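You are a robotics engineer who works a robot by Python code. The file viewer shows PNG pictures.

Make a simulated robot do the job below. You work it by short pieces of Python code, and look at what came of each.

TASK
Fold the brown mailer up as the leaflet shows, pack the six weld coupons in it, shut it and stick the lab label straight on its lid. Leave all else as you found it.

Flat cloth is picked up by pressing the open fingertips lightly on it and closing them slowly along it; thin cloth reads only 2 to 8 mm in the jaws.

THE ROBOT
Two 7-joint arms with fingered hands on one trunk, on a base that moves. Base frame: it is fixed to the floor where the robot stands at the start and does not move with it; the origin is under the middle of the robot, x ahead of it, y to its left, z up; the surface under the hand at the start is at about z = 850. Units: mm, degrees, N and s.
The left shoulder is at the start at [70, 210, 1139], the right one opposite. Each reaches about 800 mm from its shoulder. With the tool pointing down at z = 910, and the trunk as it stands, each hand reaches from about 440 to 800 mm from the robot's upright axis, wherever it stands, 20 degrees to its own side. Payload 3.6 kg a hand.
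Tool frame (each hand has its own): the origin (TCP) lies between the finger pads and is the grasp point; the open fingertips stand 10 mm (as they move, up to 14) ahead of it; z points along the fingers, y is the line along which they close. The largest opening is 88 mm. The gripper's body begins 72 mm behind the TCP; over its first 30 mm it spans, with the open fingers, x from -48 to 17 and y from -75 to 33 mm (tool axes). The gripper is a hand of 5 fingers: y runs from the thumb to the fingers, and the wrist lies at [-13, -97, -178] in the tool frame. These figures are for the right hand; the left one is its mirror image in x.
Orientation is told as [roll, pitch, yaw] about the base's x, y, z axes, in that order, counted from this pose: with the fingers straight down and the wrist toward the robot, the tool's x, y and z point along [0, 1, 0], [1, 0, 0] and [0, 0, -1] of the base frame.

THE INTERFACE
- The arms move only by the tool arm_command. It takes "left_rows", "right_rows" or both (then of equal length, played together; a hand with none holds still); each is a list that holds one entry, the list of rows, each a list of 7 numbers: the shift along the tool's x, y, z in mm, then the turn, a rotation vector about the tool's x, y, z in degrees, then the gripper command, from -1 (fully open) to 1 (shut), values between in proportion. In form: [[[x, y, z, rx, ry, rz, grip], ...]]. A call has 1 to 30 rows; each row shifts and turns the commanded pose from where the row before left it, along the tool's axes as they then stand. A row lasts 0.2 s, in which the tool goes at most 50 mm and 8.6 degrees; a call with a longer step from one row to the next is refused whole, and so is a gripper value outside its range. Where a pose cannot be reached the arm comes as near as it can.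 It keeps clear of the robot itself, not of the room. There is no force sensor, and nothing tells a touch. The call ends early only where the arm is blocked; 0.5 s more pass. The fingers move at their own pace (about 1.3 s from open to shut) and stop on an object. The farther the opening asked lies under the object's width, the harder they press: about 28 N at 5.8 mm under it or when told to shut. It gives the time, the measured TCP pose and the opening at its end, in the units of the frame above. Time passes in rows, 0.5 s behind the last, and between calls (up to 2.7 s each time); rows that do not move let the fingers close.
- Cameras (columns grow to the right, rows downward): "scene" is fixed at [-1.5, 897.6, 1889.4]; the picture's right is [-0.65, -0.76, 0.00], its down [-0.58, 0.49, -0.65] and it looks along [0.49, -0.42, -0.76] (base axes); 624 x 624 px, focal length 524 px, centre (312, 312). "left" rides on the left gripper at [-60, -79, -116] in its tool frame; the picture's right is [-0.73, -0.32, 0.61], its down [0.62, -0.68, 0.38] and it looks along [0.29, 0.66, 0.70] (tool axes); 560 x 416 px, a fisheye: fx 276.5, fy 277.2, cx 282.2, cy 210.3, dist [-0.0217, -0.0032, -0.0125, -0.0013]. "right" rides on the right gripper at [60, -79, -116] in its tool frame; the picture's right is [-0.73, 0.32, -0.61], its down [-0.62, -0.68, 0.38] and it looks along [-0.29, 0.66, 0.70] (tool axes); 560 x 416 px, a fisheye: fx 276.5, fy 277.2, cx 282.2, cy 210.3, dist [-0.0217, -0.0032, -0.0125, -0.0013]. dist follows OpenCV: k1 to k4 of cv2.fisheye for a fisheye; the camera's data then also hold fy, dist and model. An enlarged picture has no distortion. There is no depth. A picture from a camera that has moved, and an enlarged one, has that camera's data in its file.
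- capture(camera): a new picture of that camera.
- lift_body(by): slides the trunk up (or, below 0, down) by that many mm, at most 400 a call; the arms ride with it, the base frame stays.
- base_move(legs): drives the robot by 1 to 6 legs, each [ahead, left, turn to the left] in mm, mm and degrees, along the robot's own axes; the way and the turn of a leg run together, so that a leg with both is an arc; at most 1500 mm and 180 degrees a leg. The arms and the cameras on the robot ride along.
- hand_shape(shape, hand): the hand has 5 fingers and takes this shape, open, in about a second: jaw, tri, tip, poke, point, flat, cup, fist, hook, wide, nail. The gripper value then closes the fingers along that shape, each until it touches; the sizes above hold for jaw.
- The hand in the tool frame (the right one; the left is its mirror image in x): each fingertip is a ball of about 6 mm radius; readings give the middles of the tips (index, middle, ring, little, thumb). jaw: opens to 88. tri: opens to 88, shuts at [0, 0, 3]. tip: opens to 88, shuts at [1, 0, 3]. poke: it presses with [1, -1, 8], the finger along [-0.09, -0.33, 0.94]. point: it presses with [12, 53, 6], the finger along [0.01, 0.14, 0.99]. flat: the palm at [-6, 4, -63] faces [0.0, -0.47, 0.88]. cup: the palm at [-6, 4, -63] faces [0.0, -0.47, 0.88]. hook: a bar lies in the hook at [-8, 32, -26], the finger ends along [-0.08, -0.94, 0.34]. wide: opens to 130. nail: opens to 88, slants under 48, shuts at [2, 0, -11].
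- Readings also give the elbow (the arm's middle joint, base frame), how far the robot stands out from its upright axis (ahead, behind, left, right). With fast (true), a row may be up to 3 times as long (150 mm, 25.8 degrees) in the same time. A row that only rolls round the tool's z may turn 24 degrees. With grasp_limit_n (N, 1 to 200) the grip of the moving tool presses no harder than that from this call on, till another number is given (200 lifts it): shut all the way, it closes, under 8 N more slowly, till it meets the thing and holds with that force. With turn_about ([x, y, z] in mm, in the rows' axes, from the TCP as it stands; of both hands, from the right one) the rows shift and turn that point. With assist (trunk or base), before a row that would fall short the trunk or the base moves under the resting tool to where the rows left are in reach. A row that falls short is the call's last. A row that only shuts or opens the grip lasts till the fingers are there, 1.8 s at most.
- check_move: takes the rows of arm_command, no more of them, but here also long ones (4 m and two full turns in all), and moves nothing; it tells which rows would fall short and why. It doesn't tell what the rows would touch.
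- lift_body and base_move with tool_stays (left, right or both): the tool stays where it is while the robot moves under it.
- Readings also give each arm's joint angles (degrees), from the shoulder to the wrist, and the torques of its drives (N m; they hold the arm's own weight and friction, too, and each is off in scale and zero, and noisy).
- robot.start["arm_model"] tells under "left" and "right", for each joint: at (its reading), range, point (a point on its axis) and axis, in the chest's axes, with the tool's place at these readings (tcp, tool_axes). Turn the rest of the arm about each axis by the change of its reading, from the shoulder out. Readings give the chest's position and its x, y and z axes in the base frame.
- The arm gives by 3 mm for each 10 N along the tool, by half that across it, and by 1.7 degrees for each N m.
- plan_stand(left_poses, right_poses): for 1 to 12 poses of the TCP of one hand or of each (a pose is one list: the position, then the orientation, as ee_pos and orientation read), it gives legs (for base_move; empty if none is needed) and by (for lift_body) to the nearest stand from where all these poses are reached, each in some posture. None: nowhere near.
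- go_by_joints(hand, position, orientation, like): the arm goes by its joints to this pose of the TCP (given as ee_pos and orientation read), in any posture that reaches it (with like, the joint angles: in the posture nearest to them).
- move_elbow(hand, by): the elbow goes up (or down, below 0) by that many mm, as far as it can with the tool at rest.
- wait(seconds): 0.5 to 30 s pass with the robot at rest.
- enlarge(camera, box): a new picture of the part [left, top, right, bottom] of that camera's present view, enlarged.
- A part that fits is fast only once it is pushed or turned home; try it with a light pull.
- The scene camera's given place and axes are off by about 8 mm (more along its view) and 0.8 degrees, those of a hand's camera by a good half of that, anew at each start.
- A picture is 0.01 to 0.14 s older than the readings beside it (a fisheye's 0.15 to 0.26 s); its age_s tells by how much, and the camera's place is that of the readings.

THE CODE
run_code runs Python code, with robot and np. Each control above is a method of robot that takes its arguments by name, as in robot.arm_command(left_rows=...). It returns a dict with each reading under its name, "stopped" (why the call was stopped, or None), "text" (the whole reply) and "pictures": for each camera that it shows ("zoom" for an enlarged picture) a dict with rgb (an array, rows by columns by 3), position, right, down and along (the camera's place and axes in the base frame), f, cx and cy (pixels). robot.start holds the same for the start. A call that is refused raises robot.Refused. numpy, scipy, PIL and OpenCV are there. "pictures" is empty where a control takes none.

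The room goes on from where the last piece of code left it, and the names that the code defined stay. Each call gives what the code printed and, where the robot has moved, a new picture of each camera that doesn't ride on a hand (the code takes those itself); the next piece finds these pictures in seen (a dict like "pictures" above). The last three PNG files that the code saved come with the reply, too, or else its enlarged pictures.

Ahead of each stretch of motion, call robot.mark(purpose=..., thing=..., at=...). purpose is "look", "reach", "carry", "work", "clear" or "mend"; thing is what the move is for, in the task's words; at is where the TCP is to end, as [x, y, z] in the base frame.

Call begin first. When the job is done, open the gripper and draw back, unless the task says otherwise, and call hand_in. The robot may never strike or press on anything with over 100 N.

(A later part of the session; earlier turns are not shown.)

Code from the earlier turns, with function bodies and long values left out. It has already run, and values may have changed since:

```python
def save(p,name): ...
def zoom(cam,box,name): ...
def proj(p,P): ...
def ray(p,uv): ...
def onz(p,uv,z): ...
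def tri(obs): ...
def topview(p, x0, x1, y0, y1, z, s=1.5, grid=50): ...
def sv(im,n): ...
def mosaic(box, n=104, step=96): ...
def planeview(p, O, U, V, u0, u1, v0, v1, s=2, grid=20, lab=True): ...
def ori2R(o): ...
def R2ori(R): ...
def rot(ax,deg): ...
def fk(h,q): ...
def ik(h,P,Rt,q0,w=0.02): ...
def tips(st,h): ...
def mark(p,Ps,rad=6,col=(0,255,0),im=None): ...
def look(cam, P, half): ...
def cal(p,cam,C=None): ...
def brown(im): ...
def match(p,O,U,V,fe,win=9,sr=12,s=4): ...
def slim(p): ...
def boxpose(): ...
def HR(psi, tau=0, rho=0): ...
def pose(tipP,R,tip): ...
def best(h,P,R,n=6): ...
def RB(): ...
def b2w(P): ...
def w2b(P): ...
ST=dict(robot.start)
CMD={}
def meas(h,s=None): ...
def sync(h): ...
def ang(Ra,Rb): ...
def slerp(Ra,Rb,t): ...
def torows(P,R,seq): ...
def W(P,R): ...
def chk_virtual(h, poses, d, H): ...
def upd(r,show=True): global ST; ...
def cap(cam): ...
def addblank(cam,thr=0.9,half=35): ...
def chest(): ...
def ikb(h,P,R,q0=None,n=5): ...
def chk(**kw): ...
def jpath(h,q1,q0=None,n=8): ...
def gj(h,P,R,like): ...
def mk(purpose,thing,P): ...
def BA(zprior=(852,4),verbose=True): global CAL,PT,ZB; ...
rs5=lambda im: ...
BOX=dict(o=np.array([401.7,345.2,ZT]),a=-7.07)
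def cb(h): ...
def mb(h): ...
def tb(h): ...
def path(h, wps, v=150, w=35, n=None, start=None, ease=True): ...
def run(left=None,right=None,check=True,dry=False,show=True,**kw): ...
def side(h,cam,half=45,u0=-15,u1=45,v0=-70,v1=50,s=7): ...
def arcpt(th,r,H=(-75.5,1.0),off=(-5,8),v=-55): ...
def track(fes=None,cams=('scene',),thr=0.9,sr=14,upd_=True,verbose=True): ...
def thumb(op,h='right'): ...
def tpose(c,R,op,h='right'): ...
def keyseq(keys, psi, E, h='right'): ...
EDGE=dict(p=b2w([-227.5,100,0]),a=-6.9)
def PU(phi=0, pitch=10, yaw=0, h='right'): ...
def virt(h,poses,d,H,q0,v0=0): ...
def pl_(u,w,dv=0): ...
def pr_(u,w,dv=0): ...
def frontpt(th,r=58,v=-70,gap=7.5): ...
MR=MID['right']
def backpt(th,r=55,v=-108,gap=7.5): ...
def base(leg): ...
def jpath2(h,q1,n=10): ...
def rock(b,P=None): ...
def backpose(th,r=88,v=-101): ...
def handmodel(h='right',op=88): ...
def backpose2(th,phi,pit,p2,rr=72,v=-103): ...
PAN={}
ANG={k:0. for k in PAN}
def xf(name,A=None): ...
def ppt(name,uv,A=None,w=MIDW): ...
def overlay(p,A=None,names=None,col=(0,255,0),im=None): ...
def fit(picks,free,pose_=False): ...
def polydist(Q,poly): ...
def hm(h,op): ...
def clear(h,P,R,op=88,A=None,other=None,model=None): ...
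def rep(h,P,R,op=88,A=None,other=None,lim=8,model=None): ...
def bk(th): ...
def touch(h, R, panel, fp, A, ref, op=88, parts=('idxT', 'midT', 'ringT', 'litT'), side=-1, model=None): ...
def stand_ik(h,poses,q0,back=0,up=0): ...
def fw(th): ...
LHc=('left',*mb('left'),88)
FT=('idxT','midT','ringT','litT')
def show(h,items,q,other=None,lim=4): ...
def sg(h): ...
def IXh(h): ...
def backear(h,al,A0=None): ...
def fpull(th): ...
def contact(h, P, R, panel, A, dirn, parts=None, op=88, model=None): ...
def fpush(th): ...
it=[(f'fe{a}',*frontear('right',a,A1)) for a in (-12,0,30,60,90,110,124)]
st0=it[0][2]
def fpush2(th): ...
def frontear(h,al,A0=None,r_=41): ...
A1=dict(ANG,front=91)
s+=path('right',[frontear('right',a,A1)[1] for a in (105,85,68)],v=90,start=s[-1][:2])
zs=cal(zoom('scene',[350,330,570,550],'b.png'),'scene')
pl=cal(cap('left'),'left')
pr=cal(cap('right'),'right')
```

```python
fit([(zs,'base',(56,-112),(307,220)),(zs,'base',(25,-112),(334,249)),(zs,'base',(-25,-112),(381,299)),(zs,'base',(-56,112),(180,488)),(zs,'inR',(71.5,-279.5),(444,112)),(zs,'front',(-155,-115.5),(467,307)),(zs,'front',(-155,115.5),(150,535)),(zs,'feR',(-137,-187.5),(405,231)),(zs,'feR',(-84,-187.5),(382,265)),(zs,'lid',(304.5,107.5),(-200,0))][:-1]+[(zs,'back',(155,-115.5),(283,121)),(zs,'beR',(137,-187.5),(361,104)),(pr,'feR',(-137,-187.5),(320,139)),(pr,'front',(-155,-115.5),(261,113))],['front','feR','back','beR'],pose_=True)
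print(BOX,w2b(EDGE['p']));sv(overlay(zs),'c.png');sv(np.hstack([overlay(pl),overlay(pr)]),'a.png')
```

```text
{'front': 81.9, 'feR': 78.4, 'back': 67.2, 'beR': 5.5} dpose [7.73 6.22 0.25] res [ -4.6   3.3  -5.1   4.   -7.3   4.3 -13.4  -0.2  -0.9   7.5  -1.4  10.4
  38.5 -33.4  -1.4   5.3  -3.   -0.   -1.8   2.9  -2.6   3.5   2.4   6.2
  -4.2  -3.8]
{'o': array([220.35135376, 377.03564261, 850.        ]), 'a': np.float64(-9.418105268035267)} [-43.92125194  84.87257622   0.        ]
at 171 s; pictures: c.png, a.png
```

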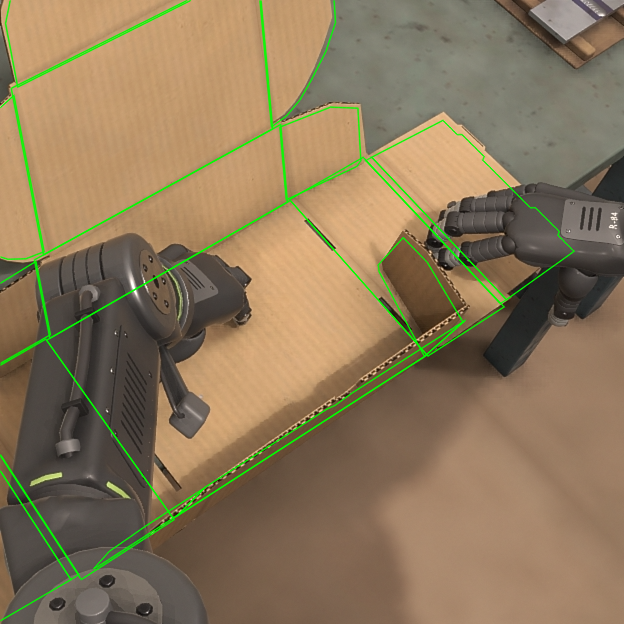

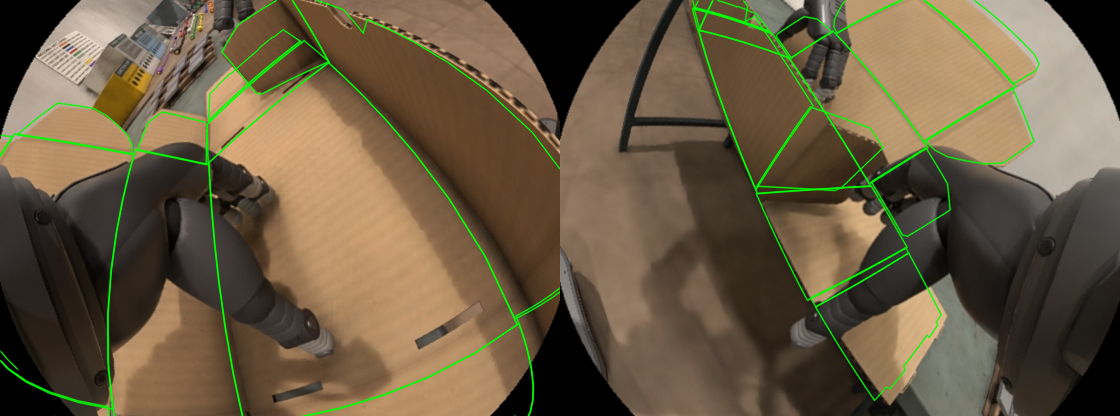

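```python
fit([(zs,'base',(56,-112),(307,220)),(zs,'base',(25,-112),(334,249)),(zs,'base',(-25,-112),(381,299)),(zs,'base',(-56,112),(180,488)),(zs,'inR',(71.5,-279.5),(444,112)),(zs,'front',(-155,-115.5),(467,307)),(zs,'feR',(-137,-187.5),(405,231)),(zs,'feR',(-84,-187.5),(382,265)),(zs,'back',(155,-115.5),(283,121)),(zs,'beR',(137,-187.5),(361,104)),(pr,'feR',(-137,-187.5),(320,139)),(pr,'front',(-155,-115.5),(261,113)),(pl,'base',(25,112),(323,385)),(pl,'base',(-56,112),(481,307))],['front','feR','back','beR'],pose_=True)
print(BOX,w2b(EDGE['p']));sv(overlay(zs),'c.png');sv(np.hstack([overlay(pl),overlay(pr)]),'a.png')
```

```text
{'front': 82.7, 'feR': 84.4, 'back': 65.7, 'beR': 7.5} dpose [-4.83 -6.86  1.84] res [ 0.1  0.6  0.4  0.9 -0.6  0.1 -0.5  1.3 -1.   1.2  6.   4.  -3.1  3.5
 -4.3 -1.1 -0.1  0.2 -0.1  0.2  3.2  7.3  1.4  3.5 -0.7  1.4 -1.2  2. ]
{'o': array([215.51976341, 370.17195268, 850.        ]), 'a': np.float64(-7.575386550259455)} [-37.28480171  93.68175247   0.        ]
at 171 s; pictures: c.png, a.png
```

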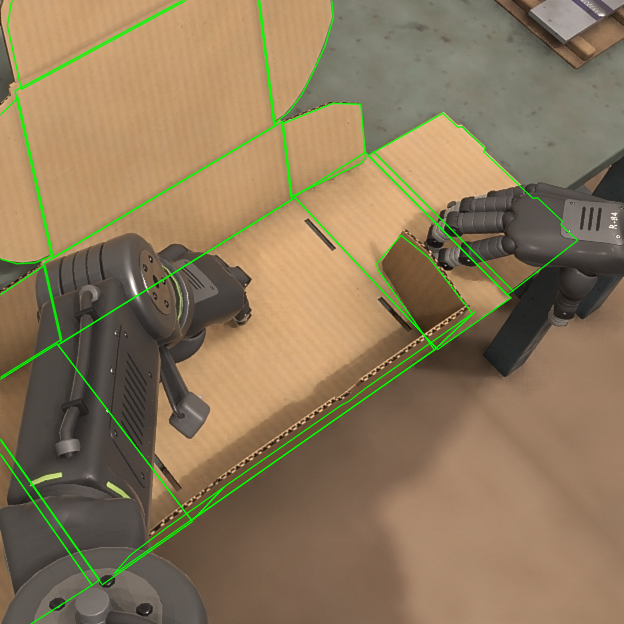

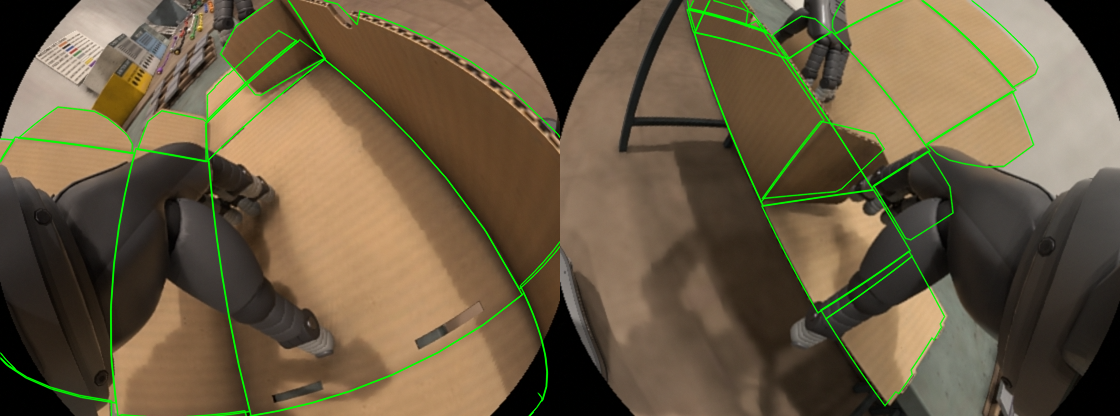

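```python
ANG.update(front=85,feR=85,back=65,beR=9)
def backear(h,al,A0=None):
    S='R' if h=='right' else 'L';s=sg(h);A=dict(A0 or ANG);A['be'+S]=al
    psi=np.interp(al,[0,60,125],[8,25,55]);e=np.interp(al,[0,60,125],[54,57,58]);r_=np.interp(al,[0,60,125],[48,42,38])
    R=HR(s*psi,np.interp(al,[0,60],[-6,3]));Rp,t=xf('be'+S,A);P=ppt('be'+S,(77+r_,-s*(114.5+e)),A)[0]-R@IXh(h)
    return A,contact(h,P,R,'be'+S,A,Rp[:,2],FT+('idxP','midP','ringP'))
LHc=('left',*mb('left'),88)
it=[(f'be{a}',*backear('right',a)) for a in (-5,10,30,60,90,110,124)]
show('right',it,ST['right_joint angles'],LHc)
b0=it[0][2];P,R=cb('right')
s=path('right',[(P+[15,-30,10],R),(b0[0]+[-25,-38,10],b0[1]),(b0[0]+[3,-30,0],b0[1]),b0],v=130)
print([rep('right',P,R,lim=4) for P,R,g in s])
```

```text
be-5 [  81. -177.   38.] [ 55.  38. -82.  80.  41. -49.  49.] (np.float64(0.0), 32) beR:idxT+0,idxP+0
be10 [  66. -187.   43.] [ 53.  42. -80.  85.  39. -48.  47.] (np.float64(0.0), 33) beR:idxT+0,idxP+0
be30 [  44. -193.   49.] [ 47.  47. -75.  93.  36. -45.  43.] (np.float64(0.0), 36) beR:idxT+0,idxP+0
be60 [  14. -180.   57.] [ 39.  51. -68. 101.  33. -42.  36.] (np.float64(0.0), 39) beR:idxT+0,idxP+2
be90 [   7. -157.   62.] [ 39.  50. -67. 100.  47. -39.  14.] (np.float64(0.0), 42) beR:idxT+0
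be110 [  13. -142.   61.] [ 41.  47. -68.  95.  59. -38.  -3.] (np.float64(0.0), 43) beR:idxT+0
be124 [  21. -131.   58.] [ 44.  44. -68.  90.  69. -39. -16.] (np.float64(0.0), 42) beR:midT+0,idxT+0,ringT+2
['', '', '', '', '', 'beR:idxT+3', '', '', '', '']
at 171 s; pictures: none, as the robot has not moved
```

```python
s=path('right',[(P+[15,-35,10],R),(b0[0]+[-25,-44,10],b0[1]),(b0[0]+[3,-32,0],b0[1]),b0],v=130)
s+=path('right',[backear('right',a)[1] for a in (10,25,40,60,80,100,112,123)],v=65,start=s[-1][:2])
e=backear('right',72)[1]
s+=path('right',[backear('right',a)[1] for a in (105,88)]+[e,(e[0]+[-15,-25,45],HR(45,3))],v=100,start=s[-1][:2])
mk('work','rear right ear of the brown mailer',backear('right',123)[1][0])
run(right=s);ANG.update(beR=85)
zs=cal(zoom('scene',[350,330,570,550],'b.png'),'scene');pl=cal(cap('left'),'left');pr=cal(cap('right'),'right')
sv(np.hstack([overlay(pl),overlay(pr)]),'a.png');sv(overlay(zs),'c.png')
```

```text
left box [18.2 41.6 12.3] ori [  0.5  -1.  -92.7] open 88.1 q [ 58.  24. -91.  65. 105. -40. -63.] dev [1.6 0.9 5.8] 1.2
right box [  -6.2 -195.5  108.5] ori [-0.4 -3.1 37.4] open 85.1 q [  72.   61. -104.  107.   61.  -25.   14.] dev [0.7 0.  3. ] 0.4
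at 178 s; pictures: scene, b.png, a.png, c.png
```

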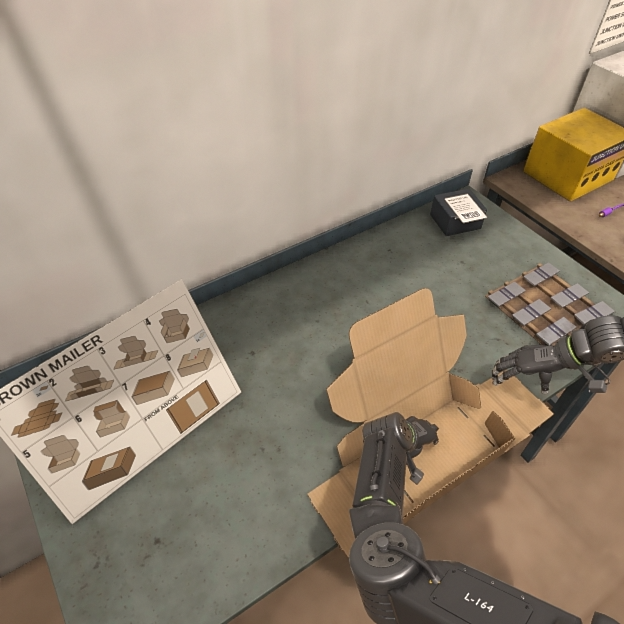

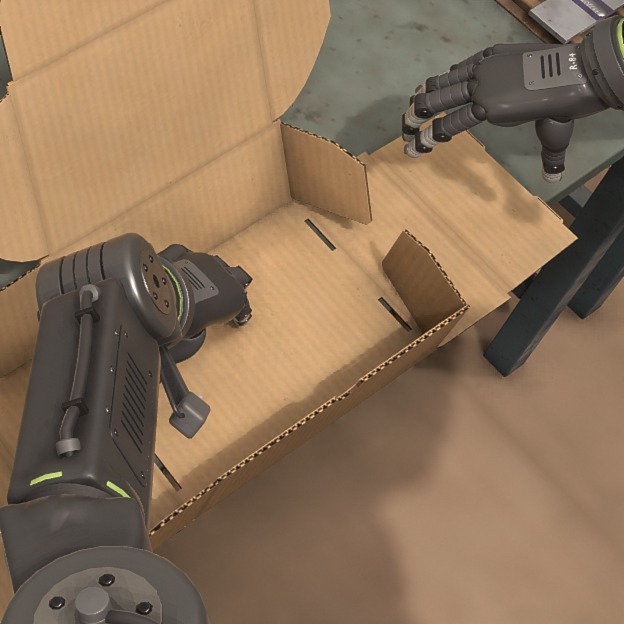

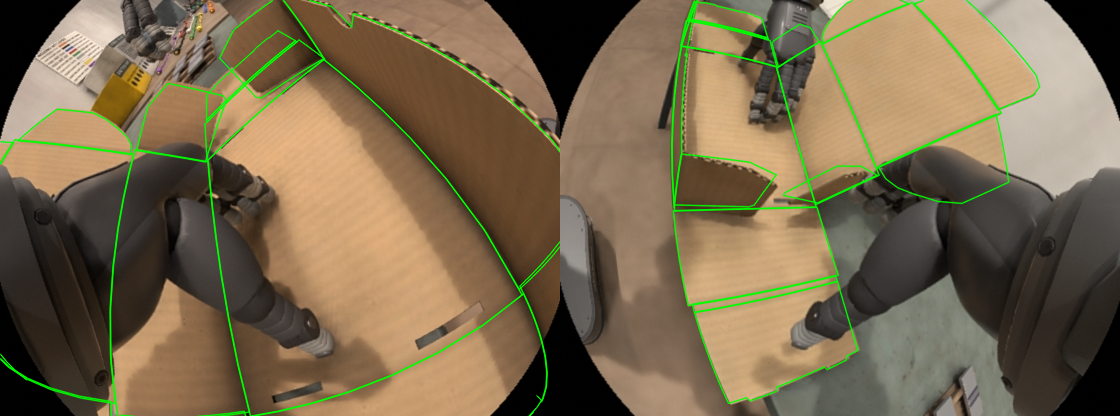

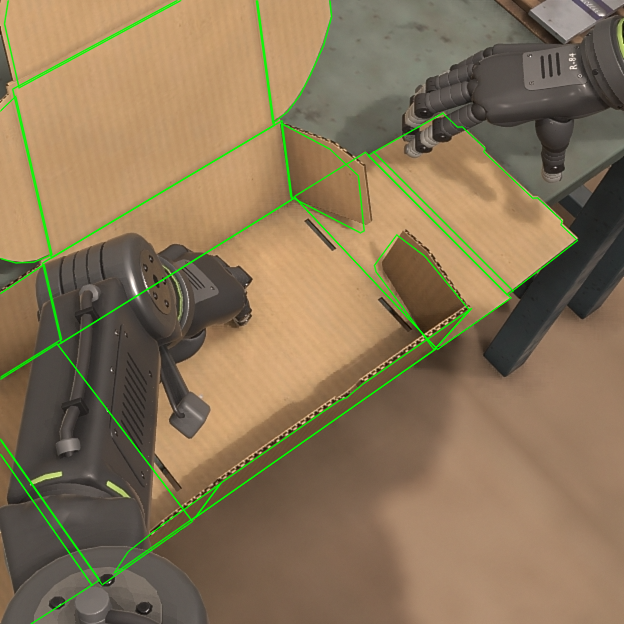

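```python
ANG.update(beR=78,feR=80)
RH=(np.array([2,-25,6.5]),HR(85))
f0=frontear('left',-10)[1];Pl,Rl=cb('left');Pr,Rr=cb('right')
sl=path('left',[(Pl+[0,0,30],Rl),(np.array([0,85,100.]),HR(-68)),(np.array([-90,165,100.]),HR(-35,12)),(f0[0]+[-4,0,60],f0[1]),f0],v=190,w=40)
sr=path('right',[(Pr+[0,0,10],HR(65))],n=7);sr+=path('right',[(np.array([2,-60,112.]),HR(85)),(RH[0]+[0,0,85],RH[1]),(RH[0]+[0,0,18],RH[1])],v=170,start=sr[-1][:2]);sr+=path('right',[RH],v=35,start=sr[-1][:2])
for i in range(max(len(sl),len(sr))):
    a=sl[min(i,len(sl)-1)];b=sr[min(i,len(sr)-1)]
    print(i,'L',rep('left',*a[:2],other=('right',*b[:2],88),lim=6),'  R',rep('right',*b[:2],lim=6))
run(left=sl,right=sr,dry=True)
```

```text
0 L    R 
1 L    R 
2 L    R 
3 L    R 
4 L    R 
5 L    R 
6 L    R 
7 L    R 
8 L    R 
9 L    R 
10 L    R 
11 L    R 
12 L    R 
13 L    R 
14 L    R 
15 L    R 
16 L    R 
17 L    R base:midT+3,thT+4,idxT+4
18 L    R base:midT-3,thT-2,idxT-2,ringT+0 | table:midT+0,thT+1,idxT+1,ringT+3
19 L    R base:midT-6,thT-5,idxT-5,ringT-3 | table:midT-3,thT-2,idxT-2,ringT+0
CHECK: every row is in reach
left
at 178 s; pictures: scene
```

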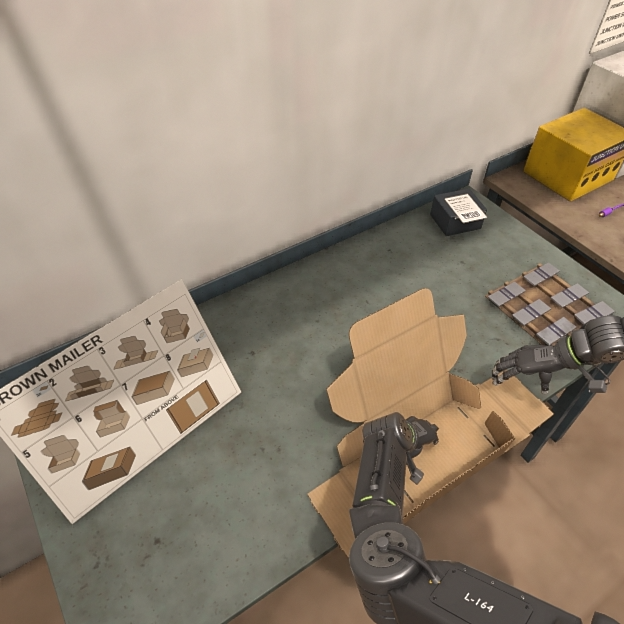

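```python
CMD['right']=(CMD['right'][0]+RB()@[1.0,0,1.5],CMD['right'][1])
mk('reach','front left ear of the brown mailer',f0[0])
run(left=sl,right=sr);print(tb('right').round(1))
zs=cal(zoom('scene',[290,330,530,570],'b.png'),'scene');pl=cal(cap('left'),'left');pr=cal(cap('right'),'right')
sv(np.hstack([overlay(pl),overlay(pr)]),'a.png');sv(overlay(zs),'c.png')
```

```text
left box [-151.   177.3   25.2] ori [  0.2 -22.2 -22.7] open 88.1 q [  6.  60. -70. 121. -45. -47.  96.] dev [ 0.1 -2.1  1.4] 0.3
right box [  2.5 -24.   11.9] ori [-0.3 -1.  77.4] open 85.4 q [  63.   25. -101.   71.  108.  -33.  -57.] dev [0.5 1.  5.4] 1.0
[[  2.   25.2  10.6]
 [ 15.   25.2   9.5]
 [ 30.1  24.   12.9]
 [ 42.6  18.8  29.1]
 [ -2.3 -73.7  10. ]]
at 183 s; pictures: scene, b.png, a.png, c.png
```

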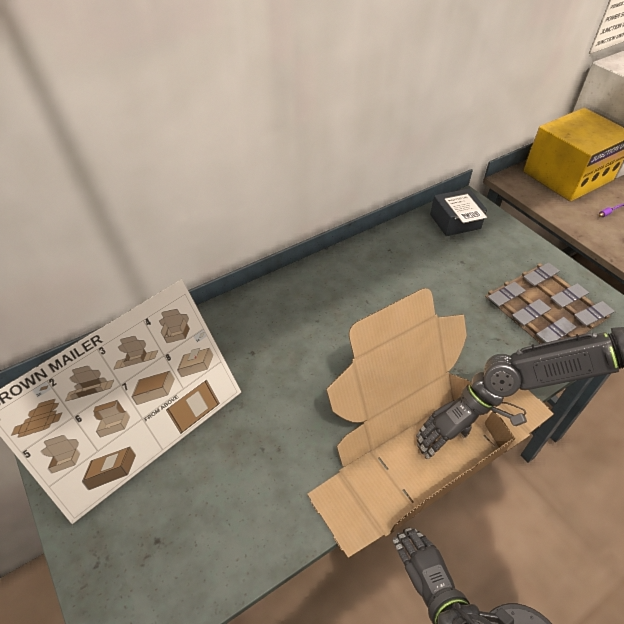

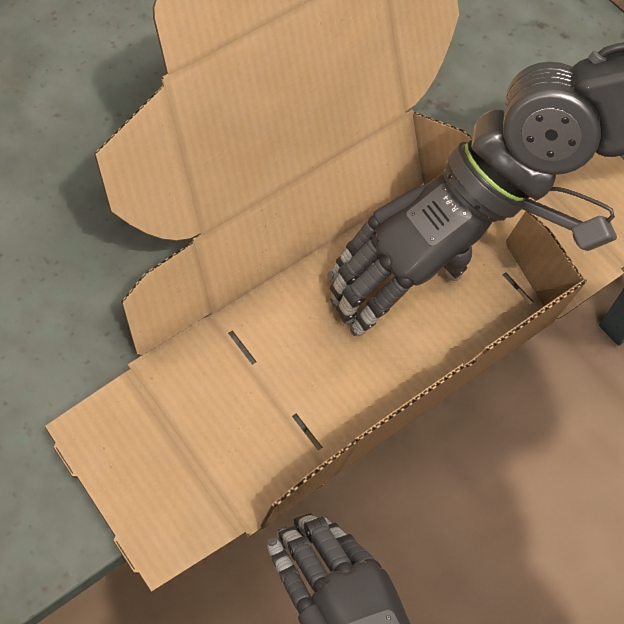

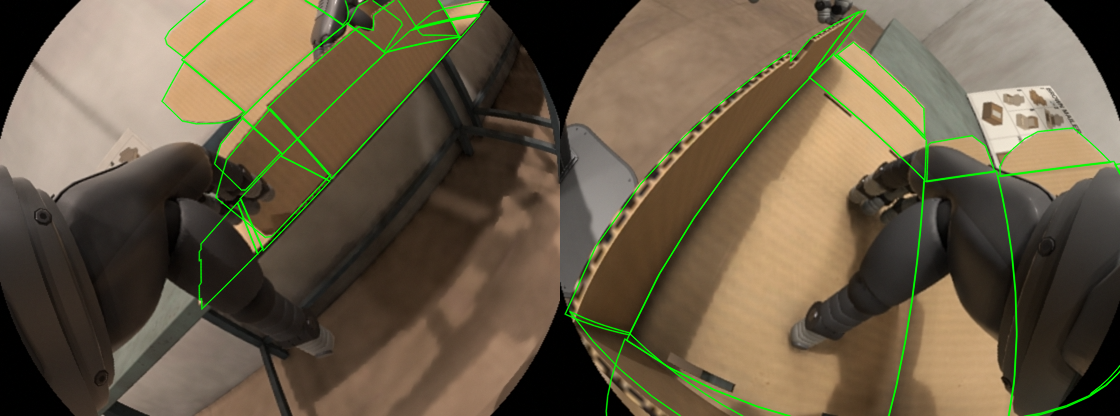

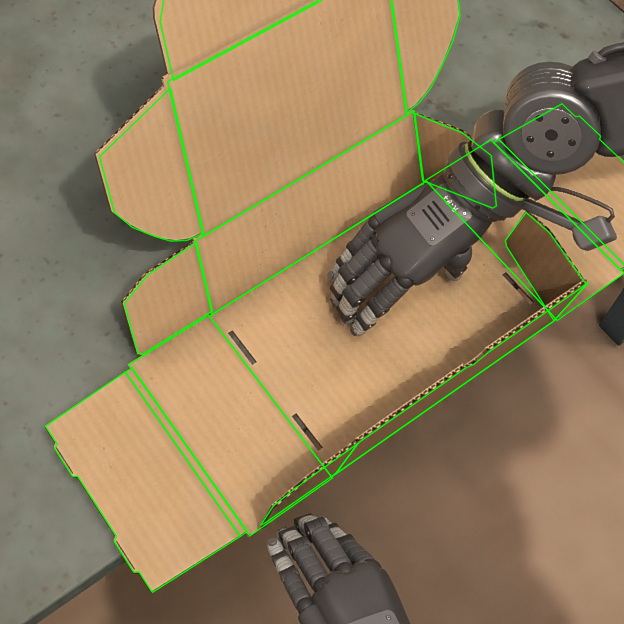

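```python
RHc=('right',*mb('right'),88)
A1=dict(ANG,front=87)
fl=lambda a:frontear('left',a,A1,r_=38)[1]
s=path('left',[fl(a) for a in (5,20,40,60,80,100,112,126)],v=65)
s+=path('left',[fl(a) for a in (105,85,68)],v=100,start=s[-1][:2])
ANG.update(feL=82)
b0=backear('left',-12)[1];P,R=s[-1][:2]
s2=path('left',[(P+[15,35,10],R),(b0[0]+[-25,48,10],b0[1]),(b0[0]+[3,34,0],b0[1]),b0],v=130,start=(P,R))
print([rep('left',P,R,lim=4,other=RHc) for P,R,g in s2])
s2+=path('left',[backear('left',a)[1] for a in (5,25,40,60,80,100,114,127)],v=65,start=s2[-1][:2])
e=backear('left',72)[1]
s2+=path('left',[backear('left',a)[1] for a in (105,88)]+[e,(e[0]+[-30,35,10],HR(-35,8))],v=100,start=s2[-1][:2])
mk('work','front left ear of the brown mailer',fl(126)[0])
if run(left=s):
    mk('work','rear left ear of the brown mailer',backear('left',127)[1][0]);run(left=s2)
ANG.update(beL=82)
zs=cal(zoom('scene',[290,330,530,570],'b.png'),'scene');pl=cal(cap('left'),'left');pr=cal(cap('right'),'right')
sv(np.hstack([overlay(pl),overlay(pr)]),'a.png');sv(overlay(zs),'c.png')
```

```text
['', '', '', '', '', '', '', '', '', 'dustL:idxP+1,palm+1']
left box [-66.1 175.7  35.5] ori [ -0.2 -12.6 -44.4] open 88.0 q [ 42.  61. -88. 110.   1. -21.  62.] dev [0.3 0.2 1.6] 0.4
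right box [  1.9 -22.4  10.2] ori [-0.4 -1.  77.1] open 80.4 q [  63.   25. -101.   71.  107.  -32.  -56.] dev [-0.1  2.6  3.7] 1.1
left box [-21.8 206.2  71.6] ori [ -0.3  -7.9 -42.3] open 86.8 q [ 60.  62. -99. 107.  28. -22.  47.] dev [0.1 0.7 1.1] 0.4
right box [  2.8 -21.   11.4] ori [-0.3 -0.9 77.2] open 79.1 q [  63.   25. -101.   71.  107.  -32.  -56.] dev [0.8 4.  4.9] 1.0
at 197 s; pictures: scene, b.png, a.png, c.png
```

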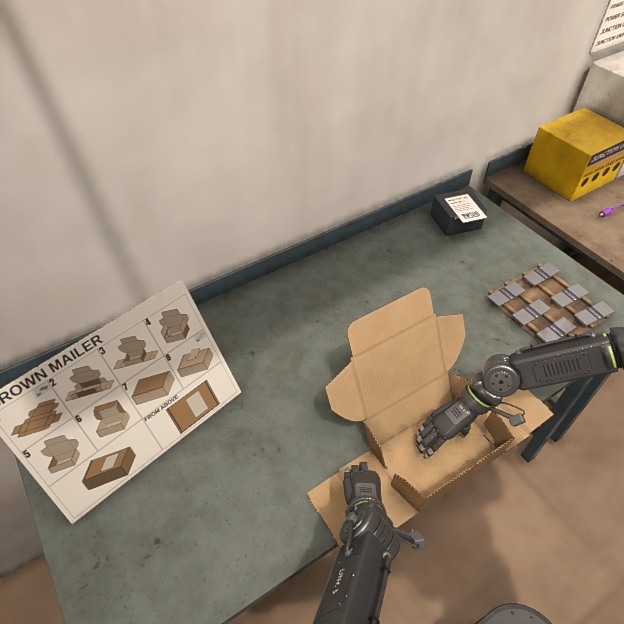

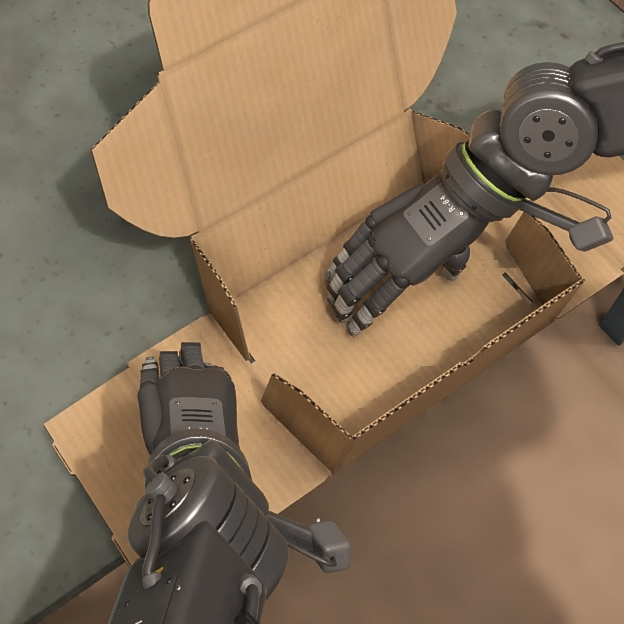

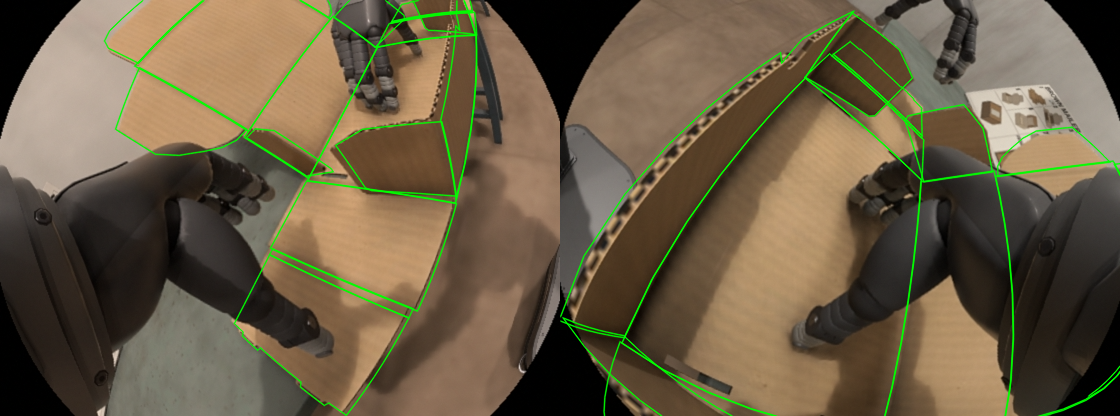

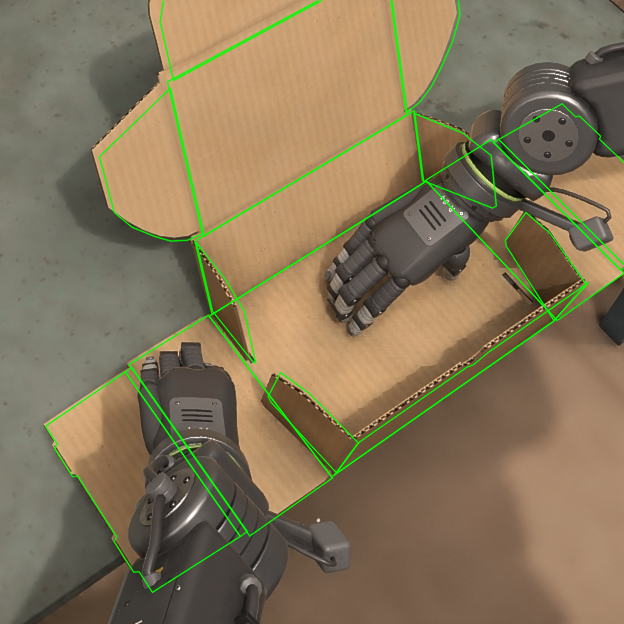

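```python
def contactm(h,P,R,panels,A,dirn,parts=None,op=88,s0=-40.):
    nm,C,r=hm(h,op);m=np.array([parts is None or k in parts for k in nm]);dirn=np.array(dirn,float);dirn/=np.linalg.norm(dirn);X=[xf(k,A) for k in panels]
    f=lambda s:min((polydist((P+s*dirn+C[m]@R.T-t)@Rp,PAN[k][3])-r[m]).min() for k,(Rp,t) in zip(panels,X))
    s=s0
    for i in range(80):
        d=f(s)
        if d<0.05: break
        s+=d
    return P+s*dirn,R
FING=FT+('idxP','midP','ringP','litP')
def sidelift(h,sig,A0=None):
    S='R' if h=='right' else 'L';s=sg(h);A=dict(A0 or ANG);A['out'+S]=sig
    T=np.array([(0,12,50,-62,88),(25,15,46,-61,88),(45,25,38,-60,80),(60,45,30,-52,66),(75,70,27,-32,61),(90,88,26,-15,61)],float)
    psi,tau,u,op=[np.interp(sig,T[:,0],T[:,i]) for i in (1,2,3,4)]
    R=HR(s*psi,tau);Rp,t=xf('out'+S,A);nm,C,r=hm(h,op);P=ppt('out'+S,(u,-s*(118.5+66)),A)[0]-R@C[0]
    P,R=contactm(h,P,R,['out'+S,'sp'+S,'in'+S],A,Rp[:,2],FING,op)
    return A,(P,R,1-op/44)
def show2(h,items,q,other=None,lim=4):
    for tag,A,(P,R,g) in items:
        r=ikb(h,P,R,q);q=r[0];print(tag,P.round(),q.round(),r[1:3],rep(h,P,R,op=44*(1-g),A=A,other=other,lim=lim))
RHc=('right',*mb('right'),88);print('edge',w2b(EDGE['p']))
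show2('left',[(a,*sidelift('left',a)) for a in (0,12,25,35,45,52,60,68,75,82,90)],ST['left_joint angles'],RHc,6)
```

```text
edge [-37.28480171  93.68175247   0.        ]
0 [-94. 196. -64.] [   5.   37.  -69.   71. -105.  -57.  151.] (np.float64(0.0), 21) outL:midP+0,midT+0 | spL:midP+0,midT+0 | inL:midP+0,midT+0,ringP+3,ringT+3
12 [-94. 202. -46.] [   5.   42.  -69.   79. -101.  -54.  147.] (np.float64(0.0), 25) outL:midP+4,midT+4 | spL:midP+1,midT+1 | inL:midP+0,midT+0,ringP+4,ringT+4
25 [-94. 202. -25.] [  4.  47. -68.  87. -97. -50. 143.] (np.float64(0.0), 29) spL:midP+4,midT+4 | inL:midP+0,midT+0
35 [-93. 202.  -8.] [  8.  52. -70.  94. -93. -43. 140.] (np.float64(0.0), 32) inL:midP+0,midT+0
45 [-92. 197.  10.] [  7.  56. -67. 100. -90. -33. 137.] (np.float64(0.0), 35) outL:idxT+4 | spL:idxT+4,idxP+5 | inL:midP+0,midT+0,idxT+4,idxP+5
52 [-83. 195.  23.] [ 23.  61. -80. 101. -93. -27. 144.] (np.float64(0.0), 28) outL:idxT+4 | spL:idxT+3,idxP+4 | inL:midP+0,midT+0,idxT+1,idxP+1
60 [-73. 191.  35.] [  49.   62. -106.  100. -101.  -24.  159.] (np.float64(0.1), 13) outL:idxT+4 | spL:idxT+4 | inL:midP+0,midT+0,idxT+3,idxP+3
68 [-55. 185.  43.] [  81.   48. -147.   95. -101.  -37.  172.] (np.float64(8.0), 0) outL:idxT+3 | spL:idxT+4,midT+5 | inL:midP+0,midT+0,idxT+5,idxP+5
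75 [-39. 178.  49.] [  83.   46. -147.   94. -107.  -33.  172.] (np.float64(30.3), 0) outL:idxT+2,midT+4 | spL:midT+4,idxT+4 | inL:midP+0,midT+0,idxT+6
82 [-26. 169.  52.] [  85.   43. -147.   93. -111.  -32.  172.] (np.float64(46.1), 0) feL:idxT+5,midT+5 | outL:idxT+0,midT+1,ringT+6 | spL:midT+1,idxT+4 | inL:midP+0,midT+0
90 [-11. 160.  54.] [  85.   40. -147.   90. -116.  -32.  172.] (np.float64(64.5), 0) feL:idxT-5,midT+2 | beL:litT+6 | outL:midT+0,idxT+0,ringT+2 | spL:midT+1,ringT+4,idxT+5 | inL:midT+2,midP+3,ringT+5
at 197 s; pictures: none, as the robot has not moved
```

```python
def sidelift(h,sig,A0=None):
    S='R' if h=='right' else 'L';s=sg(h);A=dict(A0 or ANG);A['out'+S]=sig
    T=np.array([(0,10,46,-61,64),(25,12,42,-60,64),(45,18,33,-57,64),(60,25,24,-50,64),(75,32,16,-42,64),(90,38,12,-35,64)],float)
    psi,tau,u,r_=[np.interp(sig,T[:,0],T[:,i]) for i in (1,2,3,4)]
    R=HR(s*psi,tau);Rp,t=xf('out'+S,A);nm,C,r=hm(h,88);P=ppt('out'+S,(u,-s*(118.5+r_)),A)[0]-R@C[0]
    P,R=contactm(h,P,R,['out'+S,'sp'+S,'in'+S],A,Rp[:,2],FING,88)
    return A,(P,R,-1.)
show2('left',[(a,*sidelift('left',a)) for a in (0,12,25,35,45,52,60,68,75,82,90)],ST['left_joint angles'],RHc,3)
l0=sidelift('left',0)[1];P,R=cb('left')
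sa=path('left',[(np.array([-135,205,45.]),HR(-20,25)),(l0[0]+[-45,0,45],l0[1]),(l0[0]+[-38,0,-4],l0[1]),(l0[0]+[0,0,-5],l0[1])],v=140)
print([rep('left',P,R,lim=4) for P,R,g in sa])
sb=path('left',[sidelift('left',a)[1] for a in (3,12,25,35,45,60,75,88)],v=65,start=sa[-1][:2])
print(len(sa),len(sb));print(chk(left=[x[:2] for x in (sa+sb)[::2]]).split('fingertips')[0])
```

```text
0 [-95. 194. -67.] [   3.   37.  -66.   75. -100.  -53.  145.] (np.float64(0.0), 27) outL:midP+0,midT+0 | spL:midP+1,midT+1 | inL:midP+2,midT+2
12 [-96. 199. -48.] [  1.  42. -64.  83. -96. -49. 140.] (np.float64(0.0), 32) outL:midP+2,midT+2 | spL:midP+0,midT+0 | inL:midP+0,midT+0
25 [-96. 200. -26.] [ -2.  45. -60.  91. -92. -44. 134.] (np.float64(0.0), 37) spL:midP+3,midT+3 | inL:midP+0,midT+0
35 [-96. 199.  -8.] [ -7.  47. -50.  99. -86. -33. 125.] (np.float64(0.0), 45) inL:midP+0,midT+0
45 [-96. 194.   9.] [-16.  43. -34. 105. -69. -19. 102.] (np.float64(0.0), 39) outL:idxT+2,idxP+2 | spL:idxT+3,idxP+3 | inL:midP+0,midT+0,idxT+3,idxP+3
52 [-93. 191.  21.] [-11.  49. -39. 109. -48. -20.  86.] (np.float64(0.0), 35) outL:idxT+3 | spL:idxT+1,idxP+1 | inL:idxT+0,idxP+0,midP+1,midT+1
60 [-89. 186.  32.] [ -1.  55. -48. 112. -29. -22.  74.] (np.float64(0.0), 32) outL:idxT+2 | spL:idxT+2,idxP+2 | inL:idxT+0,idxP+0,midP+3,midT+3
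68 [-85. 179.  43.] [  6.  57. -52. 114. -10. -24.  58.] (np.float64(0.0), 30) outL:idxT+2 | spL:idxT+1 | inL:idxP+0,idxT+0
75 [-80. 172.  50.] [ 10.  57. -52. 115.   8. -27.  42.] (np.float64(0.0), 29) outL:idxT+0 | spL:idxT+1 | inL:idxT+1,idxP+1
82 [-75. 167.  54.] [ 12.  56. -52. 115.  19. -28.  31.] (np.float64(0.0), 29) outL:idxT+0 | spL:idxT+2
90 [-70. 160.  58.] [ 16.  55. -53. 114.  28. -31.  22.] (np.float64(0.0), 30) feL:idxT-3 | outL:idxT+0
['', '', '', '', '', '', '', '', '', '', '', '']
12 13
every row is in reach
left
at 200 s; pictures: scene
```

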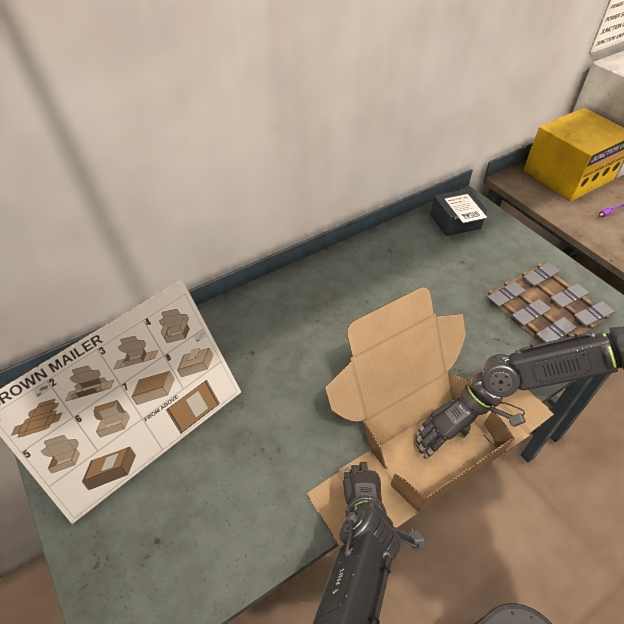

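```python
mk('reach','left side wall of the brown mailer',sa[-1][0])
if run(left=sa):
    mk('work','left side wall of the brown mailer',sb[-1][0]);run(left=sb)
ANG.update(outL=87,feL=89,beL=89);print(tb('left').round(1),ST['left_fingertips'])
zs=cal(zoom('scene',[290,330,530,570],'b.png'),'scene');pl=cal(cap('left'),'left');pr=cal(cap('right'),'right')
sv(np.hstack([overlay(pl),overlay(pr)]),'a.png');sv(overlay(zs),'c.png')
```

```text
left box [-95.1 193.7 -71.6] ori [ -0.1 -46.2 -17.7] open 86.8 q [  4.  38. -69.  74. -99. -55. 146.] dev [ 0.3  0.  -0. ] 0.3
right box [  2.6 -21.4  11.4] ori [-0.3 -0.9 77.2] open 79.1 q [  63.   24. -101.   70.  107.  -32.  -57.] dev [0.6 3.6 4.9] 1.0
left box [-72.1 163.   58.6] ori [  0.  -12.5 -44.6] open 87.7 q [ 45.  62. -90. 115.   4. -26.  61.] dev [-0.7  1.4  1.7] 0.2
right box [  3.9 -22.9  10.2] ori [-0.5 -0.9 76.9] open 78.8 q [  63.   25. -101.   71.  107.  -32.  -56.] dev [1.9 2.1 3.7] 1.2
[[ -36.7  130.2   67.6]
 [ -26.5  140.5   66.7]
 [ -19.3  152.    69. ]
 [ -15.6  165.5   84.2]
 [-110.8  192.3   46.5]] [[-4.9, 48.9, 1.6], [9.5, 50.6, 2.9], [23.0, 49.9, 0.4], [36.0, 48.2, -15.5], [0.1, -49.9, 1.3]]
at 210 s; pictures: scene, b.png, a.png, c.png
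```

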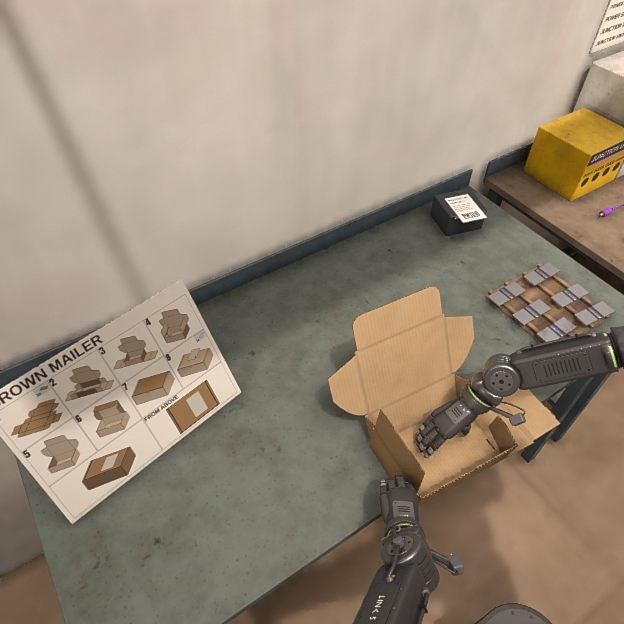

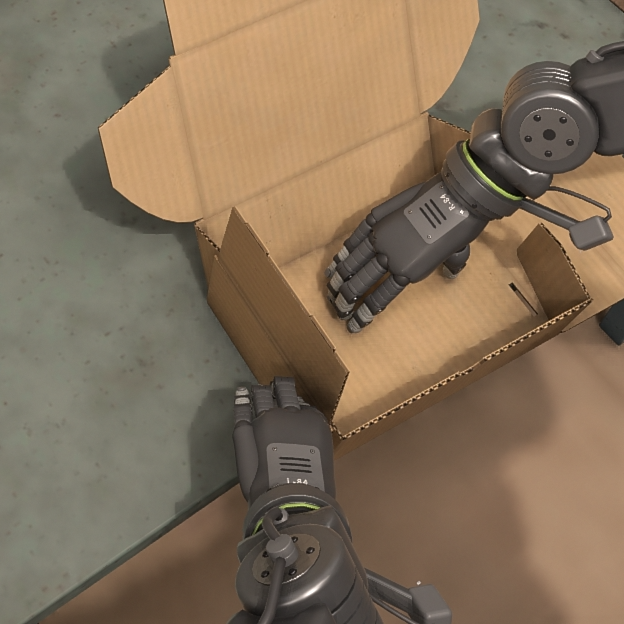

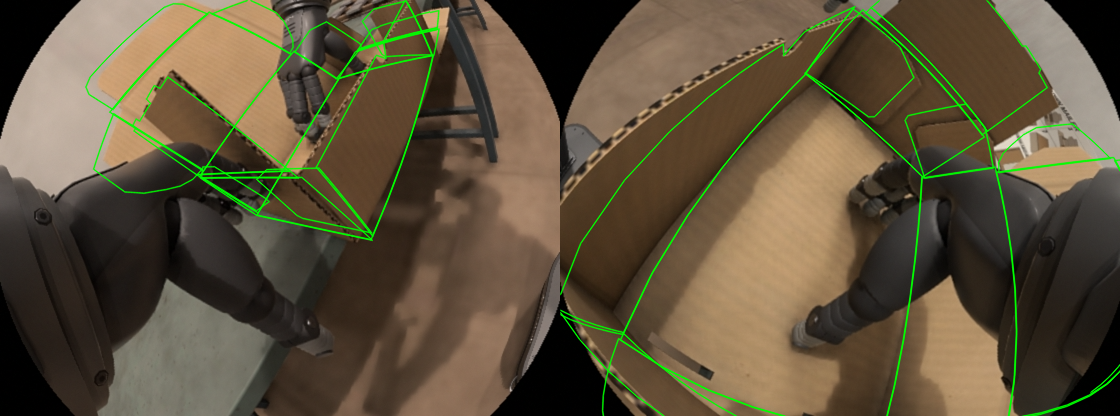

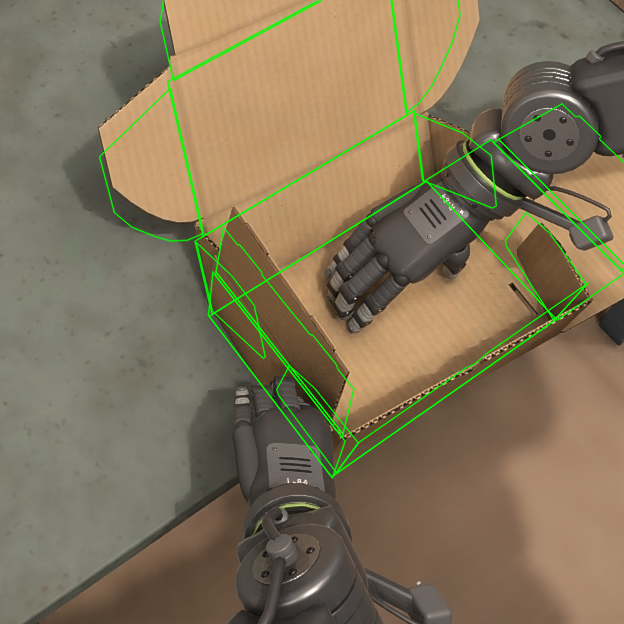

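```python
fit([(zs,'base',(-25,-112),(512,284)),(zs,'base',(-56,-112),(536,315)),(zs,'front',(-155,-115.5),(592,300)),(zs,'front',(-155,115.5),(339,440)),(zs,'back',(155,-115.5),(429,114)),(zs,'back',(155,115.5),(197,223)),(zs,'lid',(304.5,107.5),(170,57)),(zs,'dustL',(274,176),(99,129)),(zs,'inL',(71.5,279.5),(234,208)),(zs,'inL',(-71.5,279.5),(349,373)),(pr,'base',(-56,-112),(90,337)),(pr,'base',(-25,-112),(152,376)),(pl,'inL',(71.5,279.5),(137,117)),(pl,'inL',(-71.5,279.5),(171,71)),(zs,'feR',(-137,-187.5),(543,225))],['front','back','outL','inL','feR'],pose_=True)
print(BOX,w2b(EDGE['p']),EDGE['a']-BOX['a']);sv(overlay(zs),'c.png');sv(np.hstack([overlay(pl),overlay(pr)]),'a.png')
```

```text
{'front': 83.8, 'back': 61.9, 'outL': 90.5, 'inL': 0.0, 'feR': 76.1} dpose [-0.46 -0.33 -4.93] res [-0.6  0.7  0.2  0.5  0.7 -0.4  3.4 -1.3 -0.7 -1.3 -0.9  0.7  0.2  1.4
  0.2 -0.8  0.2 -0.8  0.2  0.3  0.4 -1.8 -0.4 -1.7  6.4  1.9 -1.2  3.2
 -0.4 -2. ]
{'o': array([215.06027991, 369.84154796, 850.        ]), 'a': np.float64(-12.502323556116503)} [-44.81586198  90.55542188   0.        ] 5.602323556116502
at 210 s; pictures: c.png, a.png
```

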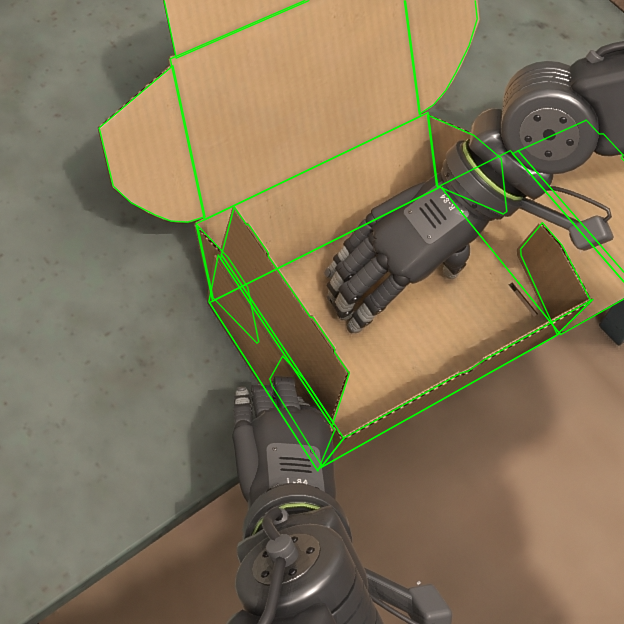

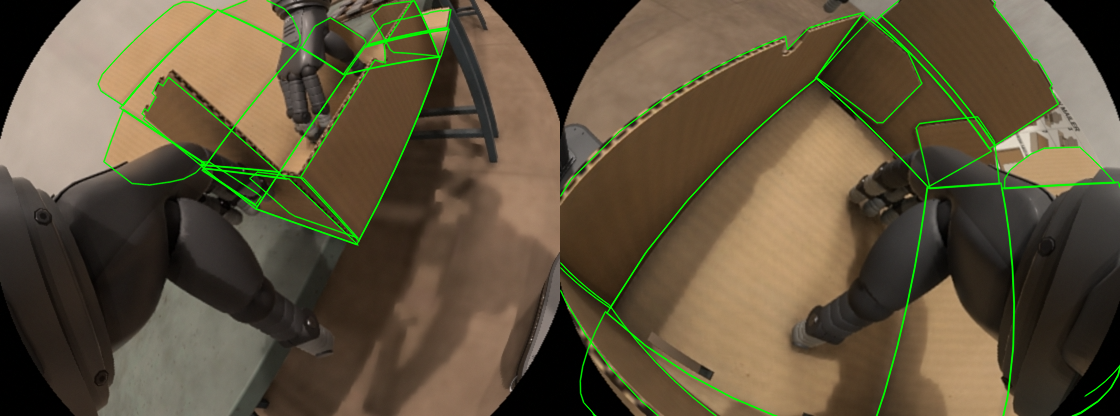

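```python
ANG.update(back=63,front=84,feR=77,beR=77,outL=90,inL=0,spL=0)
RT=np.array([(48,0,42,30,62),(70,12,44,29,62),(85,30,46,28,62),(90,45,48,27,62),(90,70,54,25,62),(90,90,58,20,62),(90,120,56,10,55),(90,150,52,3,38),(90,165,51,1,25),(90,180,50,0,10)],float)
def rollpose(h,k,A0=None,u=-15):
    S='R' if h=='right' else 'L';s=sg(h);A=dict(A0 or ANG)
    sig,be,rho,tau,op=[np.interp(k,np.arange(len(RT)),RT[:,i]) for i in range(5)]
    A.update({'out'+S:sig,'sp'+S:be/2,'in'+S:be/2})
    R=HR(s*90,tau);Rp,t=xf('in'+S,A);nm,C,r=hm(h,op);P=ppt('in'+S,(u,-s*(203+rho)),A)[0]-R@C[0]
    P,R=contactm(h,P,R,['in'+S],A,Rp[:,2],FING if be<60 else FT,op,s0=-25 if be<140 else -12)
    return A,(P,R,1-op/44)
AU=dict(ANG,back=90,feL=90,beL=90)
def earpinch(th,al,op,h='right',dz=0):
    S='R' if h=='right' else 'L';s=sg(h);A=dict(ANG,back=th);A['be'+S]=al
    Q=rot([0,1,0],-(th-65))
    return A,(ppt('be'+S,(77+48,-s*(114.5+49)),A)[0]+[0,0,dz],Q@HR(s*al,0),1-op/44)
RP=earpinch(90,77,3)[1]
show2('left',[(k,*rollpose('left',k,AU)) for k in range(10)],[45,62,-90,115,100,-30,-40],('right',*RP[:2],3),4)
show2('right',[('a',*earpinch(63,77,45,dz=50)),('b',*earpinch(63,77,45)),('c',*earpinch(63,77,3)),('d',*earpinch(78,77,3)),('e',*earpinch(91,77,3))],ST['right_joint angles'],None,8)
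```

```text
0 [-10. 254.  63.] [  60.   38.  -98.   36.  164.  -81. -125.] (np.float64(8.4), 0) inL:midP-3,midT-3,ringP+1,ringT+1
1 [-10. 194. 108.] [  52.   42.  -71.   58.  140.  -74. -106.] (np.float64(0.1), 7) inL:midT+0,midP+1,idxT+1,ringT+1
2 [-10. 146. 116.] [ 49.  41. -66.  67. 133. -68. -98.] (np.float64(0.0), 13) inL:midT+0,idxT+1,ringT+2
3 [-10. 121. 111.] [ 48.  39. -65.  69. 129. -65. -95.] (np.float64(0.0), 16) inL:midT+0,idxT+1,ringT+3
4 [-10. 101.  98.] [ 47.  37. -65.  70. 125. -63. -92.] (np.float64(0.0), 18) inL:midT+0,idxT+0,ringT+3
5 [-10.  91.  82.] [ 48.  35. -68.  70. 120. -59. -88.] (np.float64(0.0), 22) feL:thT+2 | outL:thT-3,thM-2 | spL:thT-2,thM-2 | inL:midT+0,idxT+0,thT+2,thM+2
6 [-10.  93.  58.] [ 52.  34. -76.  71. 112. -55. -81.] (np.float64(0.0), 26) feL:thT+1,thM+1 | outL:thT-3,thM-3 | spL:thM-3 | inL:idxT+0,midT+0,ringT+2,thM+3
7 [-10. 104.  41.] [ 55.  34. -81.  71. 107. -54. -76.] (np.float64(0.0), 27) outL:thT+1,thM+1,thB+3 | spL:thM+2,thB+3 | inL:idxT+0,midT+0,ringT+2
8 [-10. 110.  36.] [ 55.  33. -82.  71. 105. -54. -75.] (np.float64(0.0), 27) outL:thT+1,thM+2 | inL:idxT+0,midT+0,ringT+1
9 [-10. 115.  32.] [ 56.  33. -83.  70. 105. -54. -75.] (np.float64(0.0), 27) feL:idxT+3,thT+3,midT+4 | beL:ringT+3,midT+4 | outL:thT-1,thM+3 | inL:idxT+0,midT+0,ringT+0,litT+2
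a [  56. -126.  116.] [ 62.  42. -80.  81.  97. -50. -43.] (np.float64(0.0), 31) 
b [  56. -126.   66.] [ 55.  38. -76.  74.  95. -48. -49.] (np.float64(0.0), 33) back:litT+8 | lid:litT+8 | beR:litT+4
c [  56. -126.   66.] [ 55.  38. -76.  74.  95. -48. -49.] (np.float64(0.0), 33) beR:midT-5,ringT-5,litT-2,thT-1
d [  40. -126.   58.] [ 43.  43. -67.  90.  71. -38. -41.] (np.float64(0.0), 43) beR:midT-5,ringT-5,litT-2,thT-1
e [  28. -126.   49.] [ 30.  44. -59.  97.  50. -31. -36.] (np.float64(0.0), 47) beR:midT-5,ringT-5,litT-2,thT-1
at 210 s; pictures: none, as the robot has not moved
```

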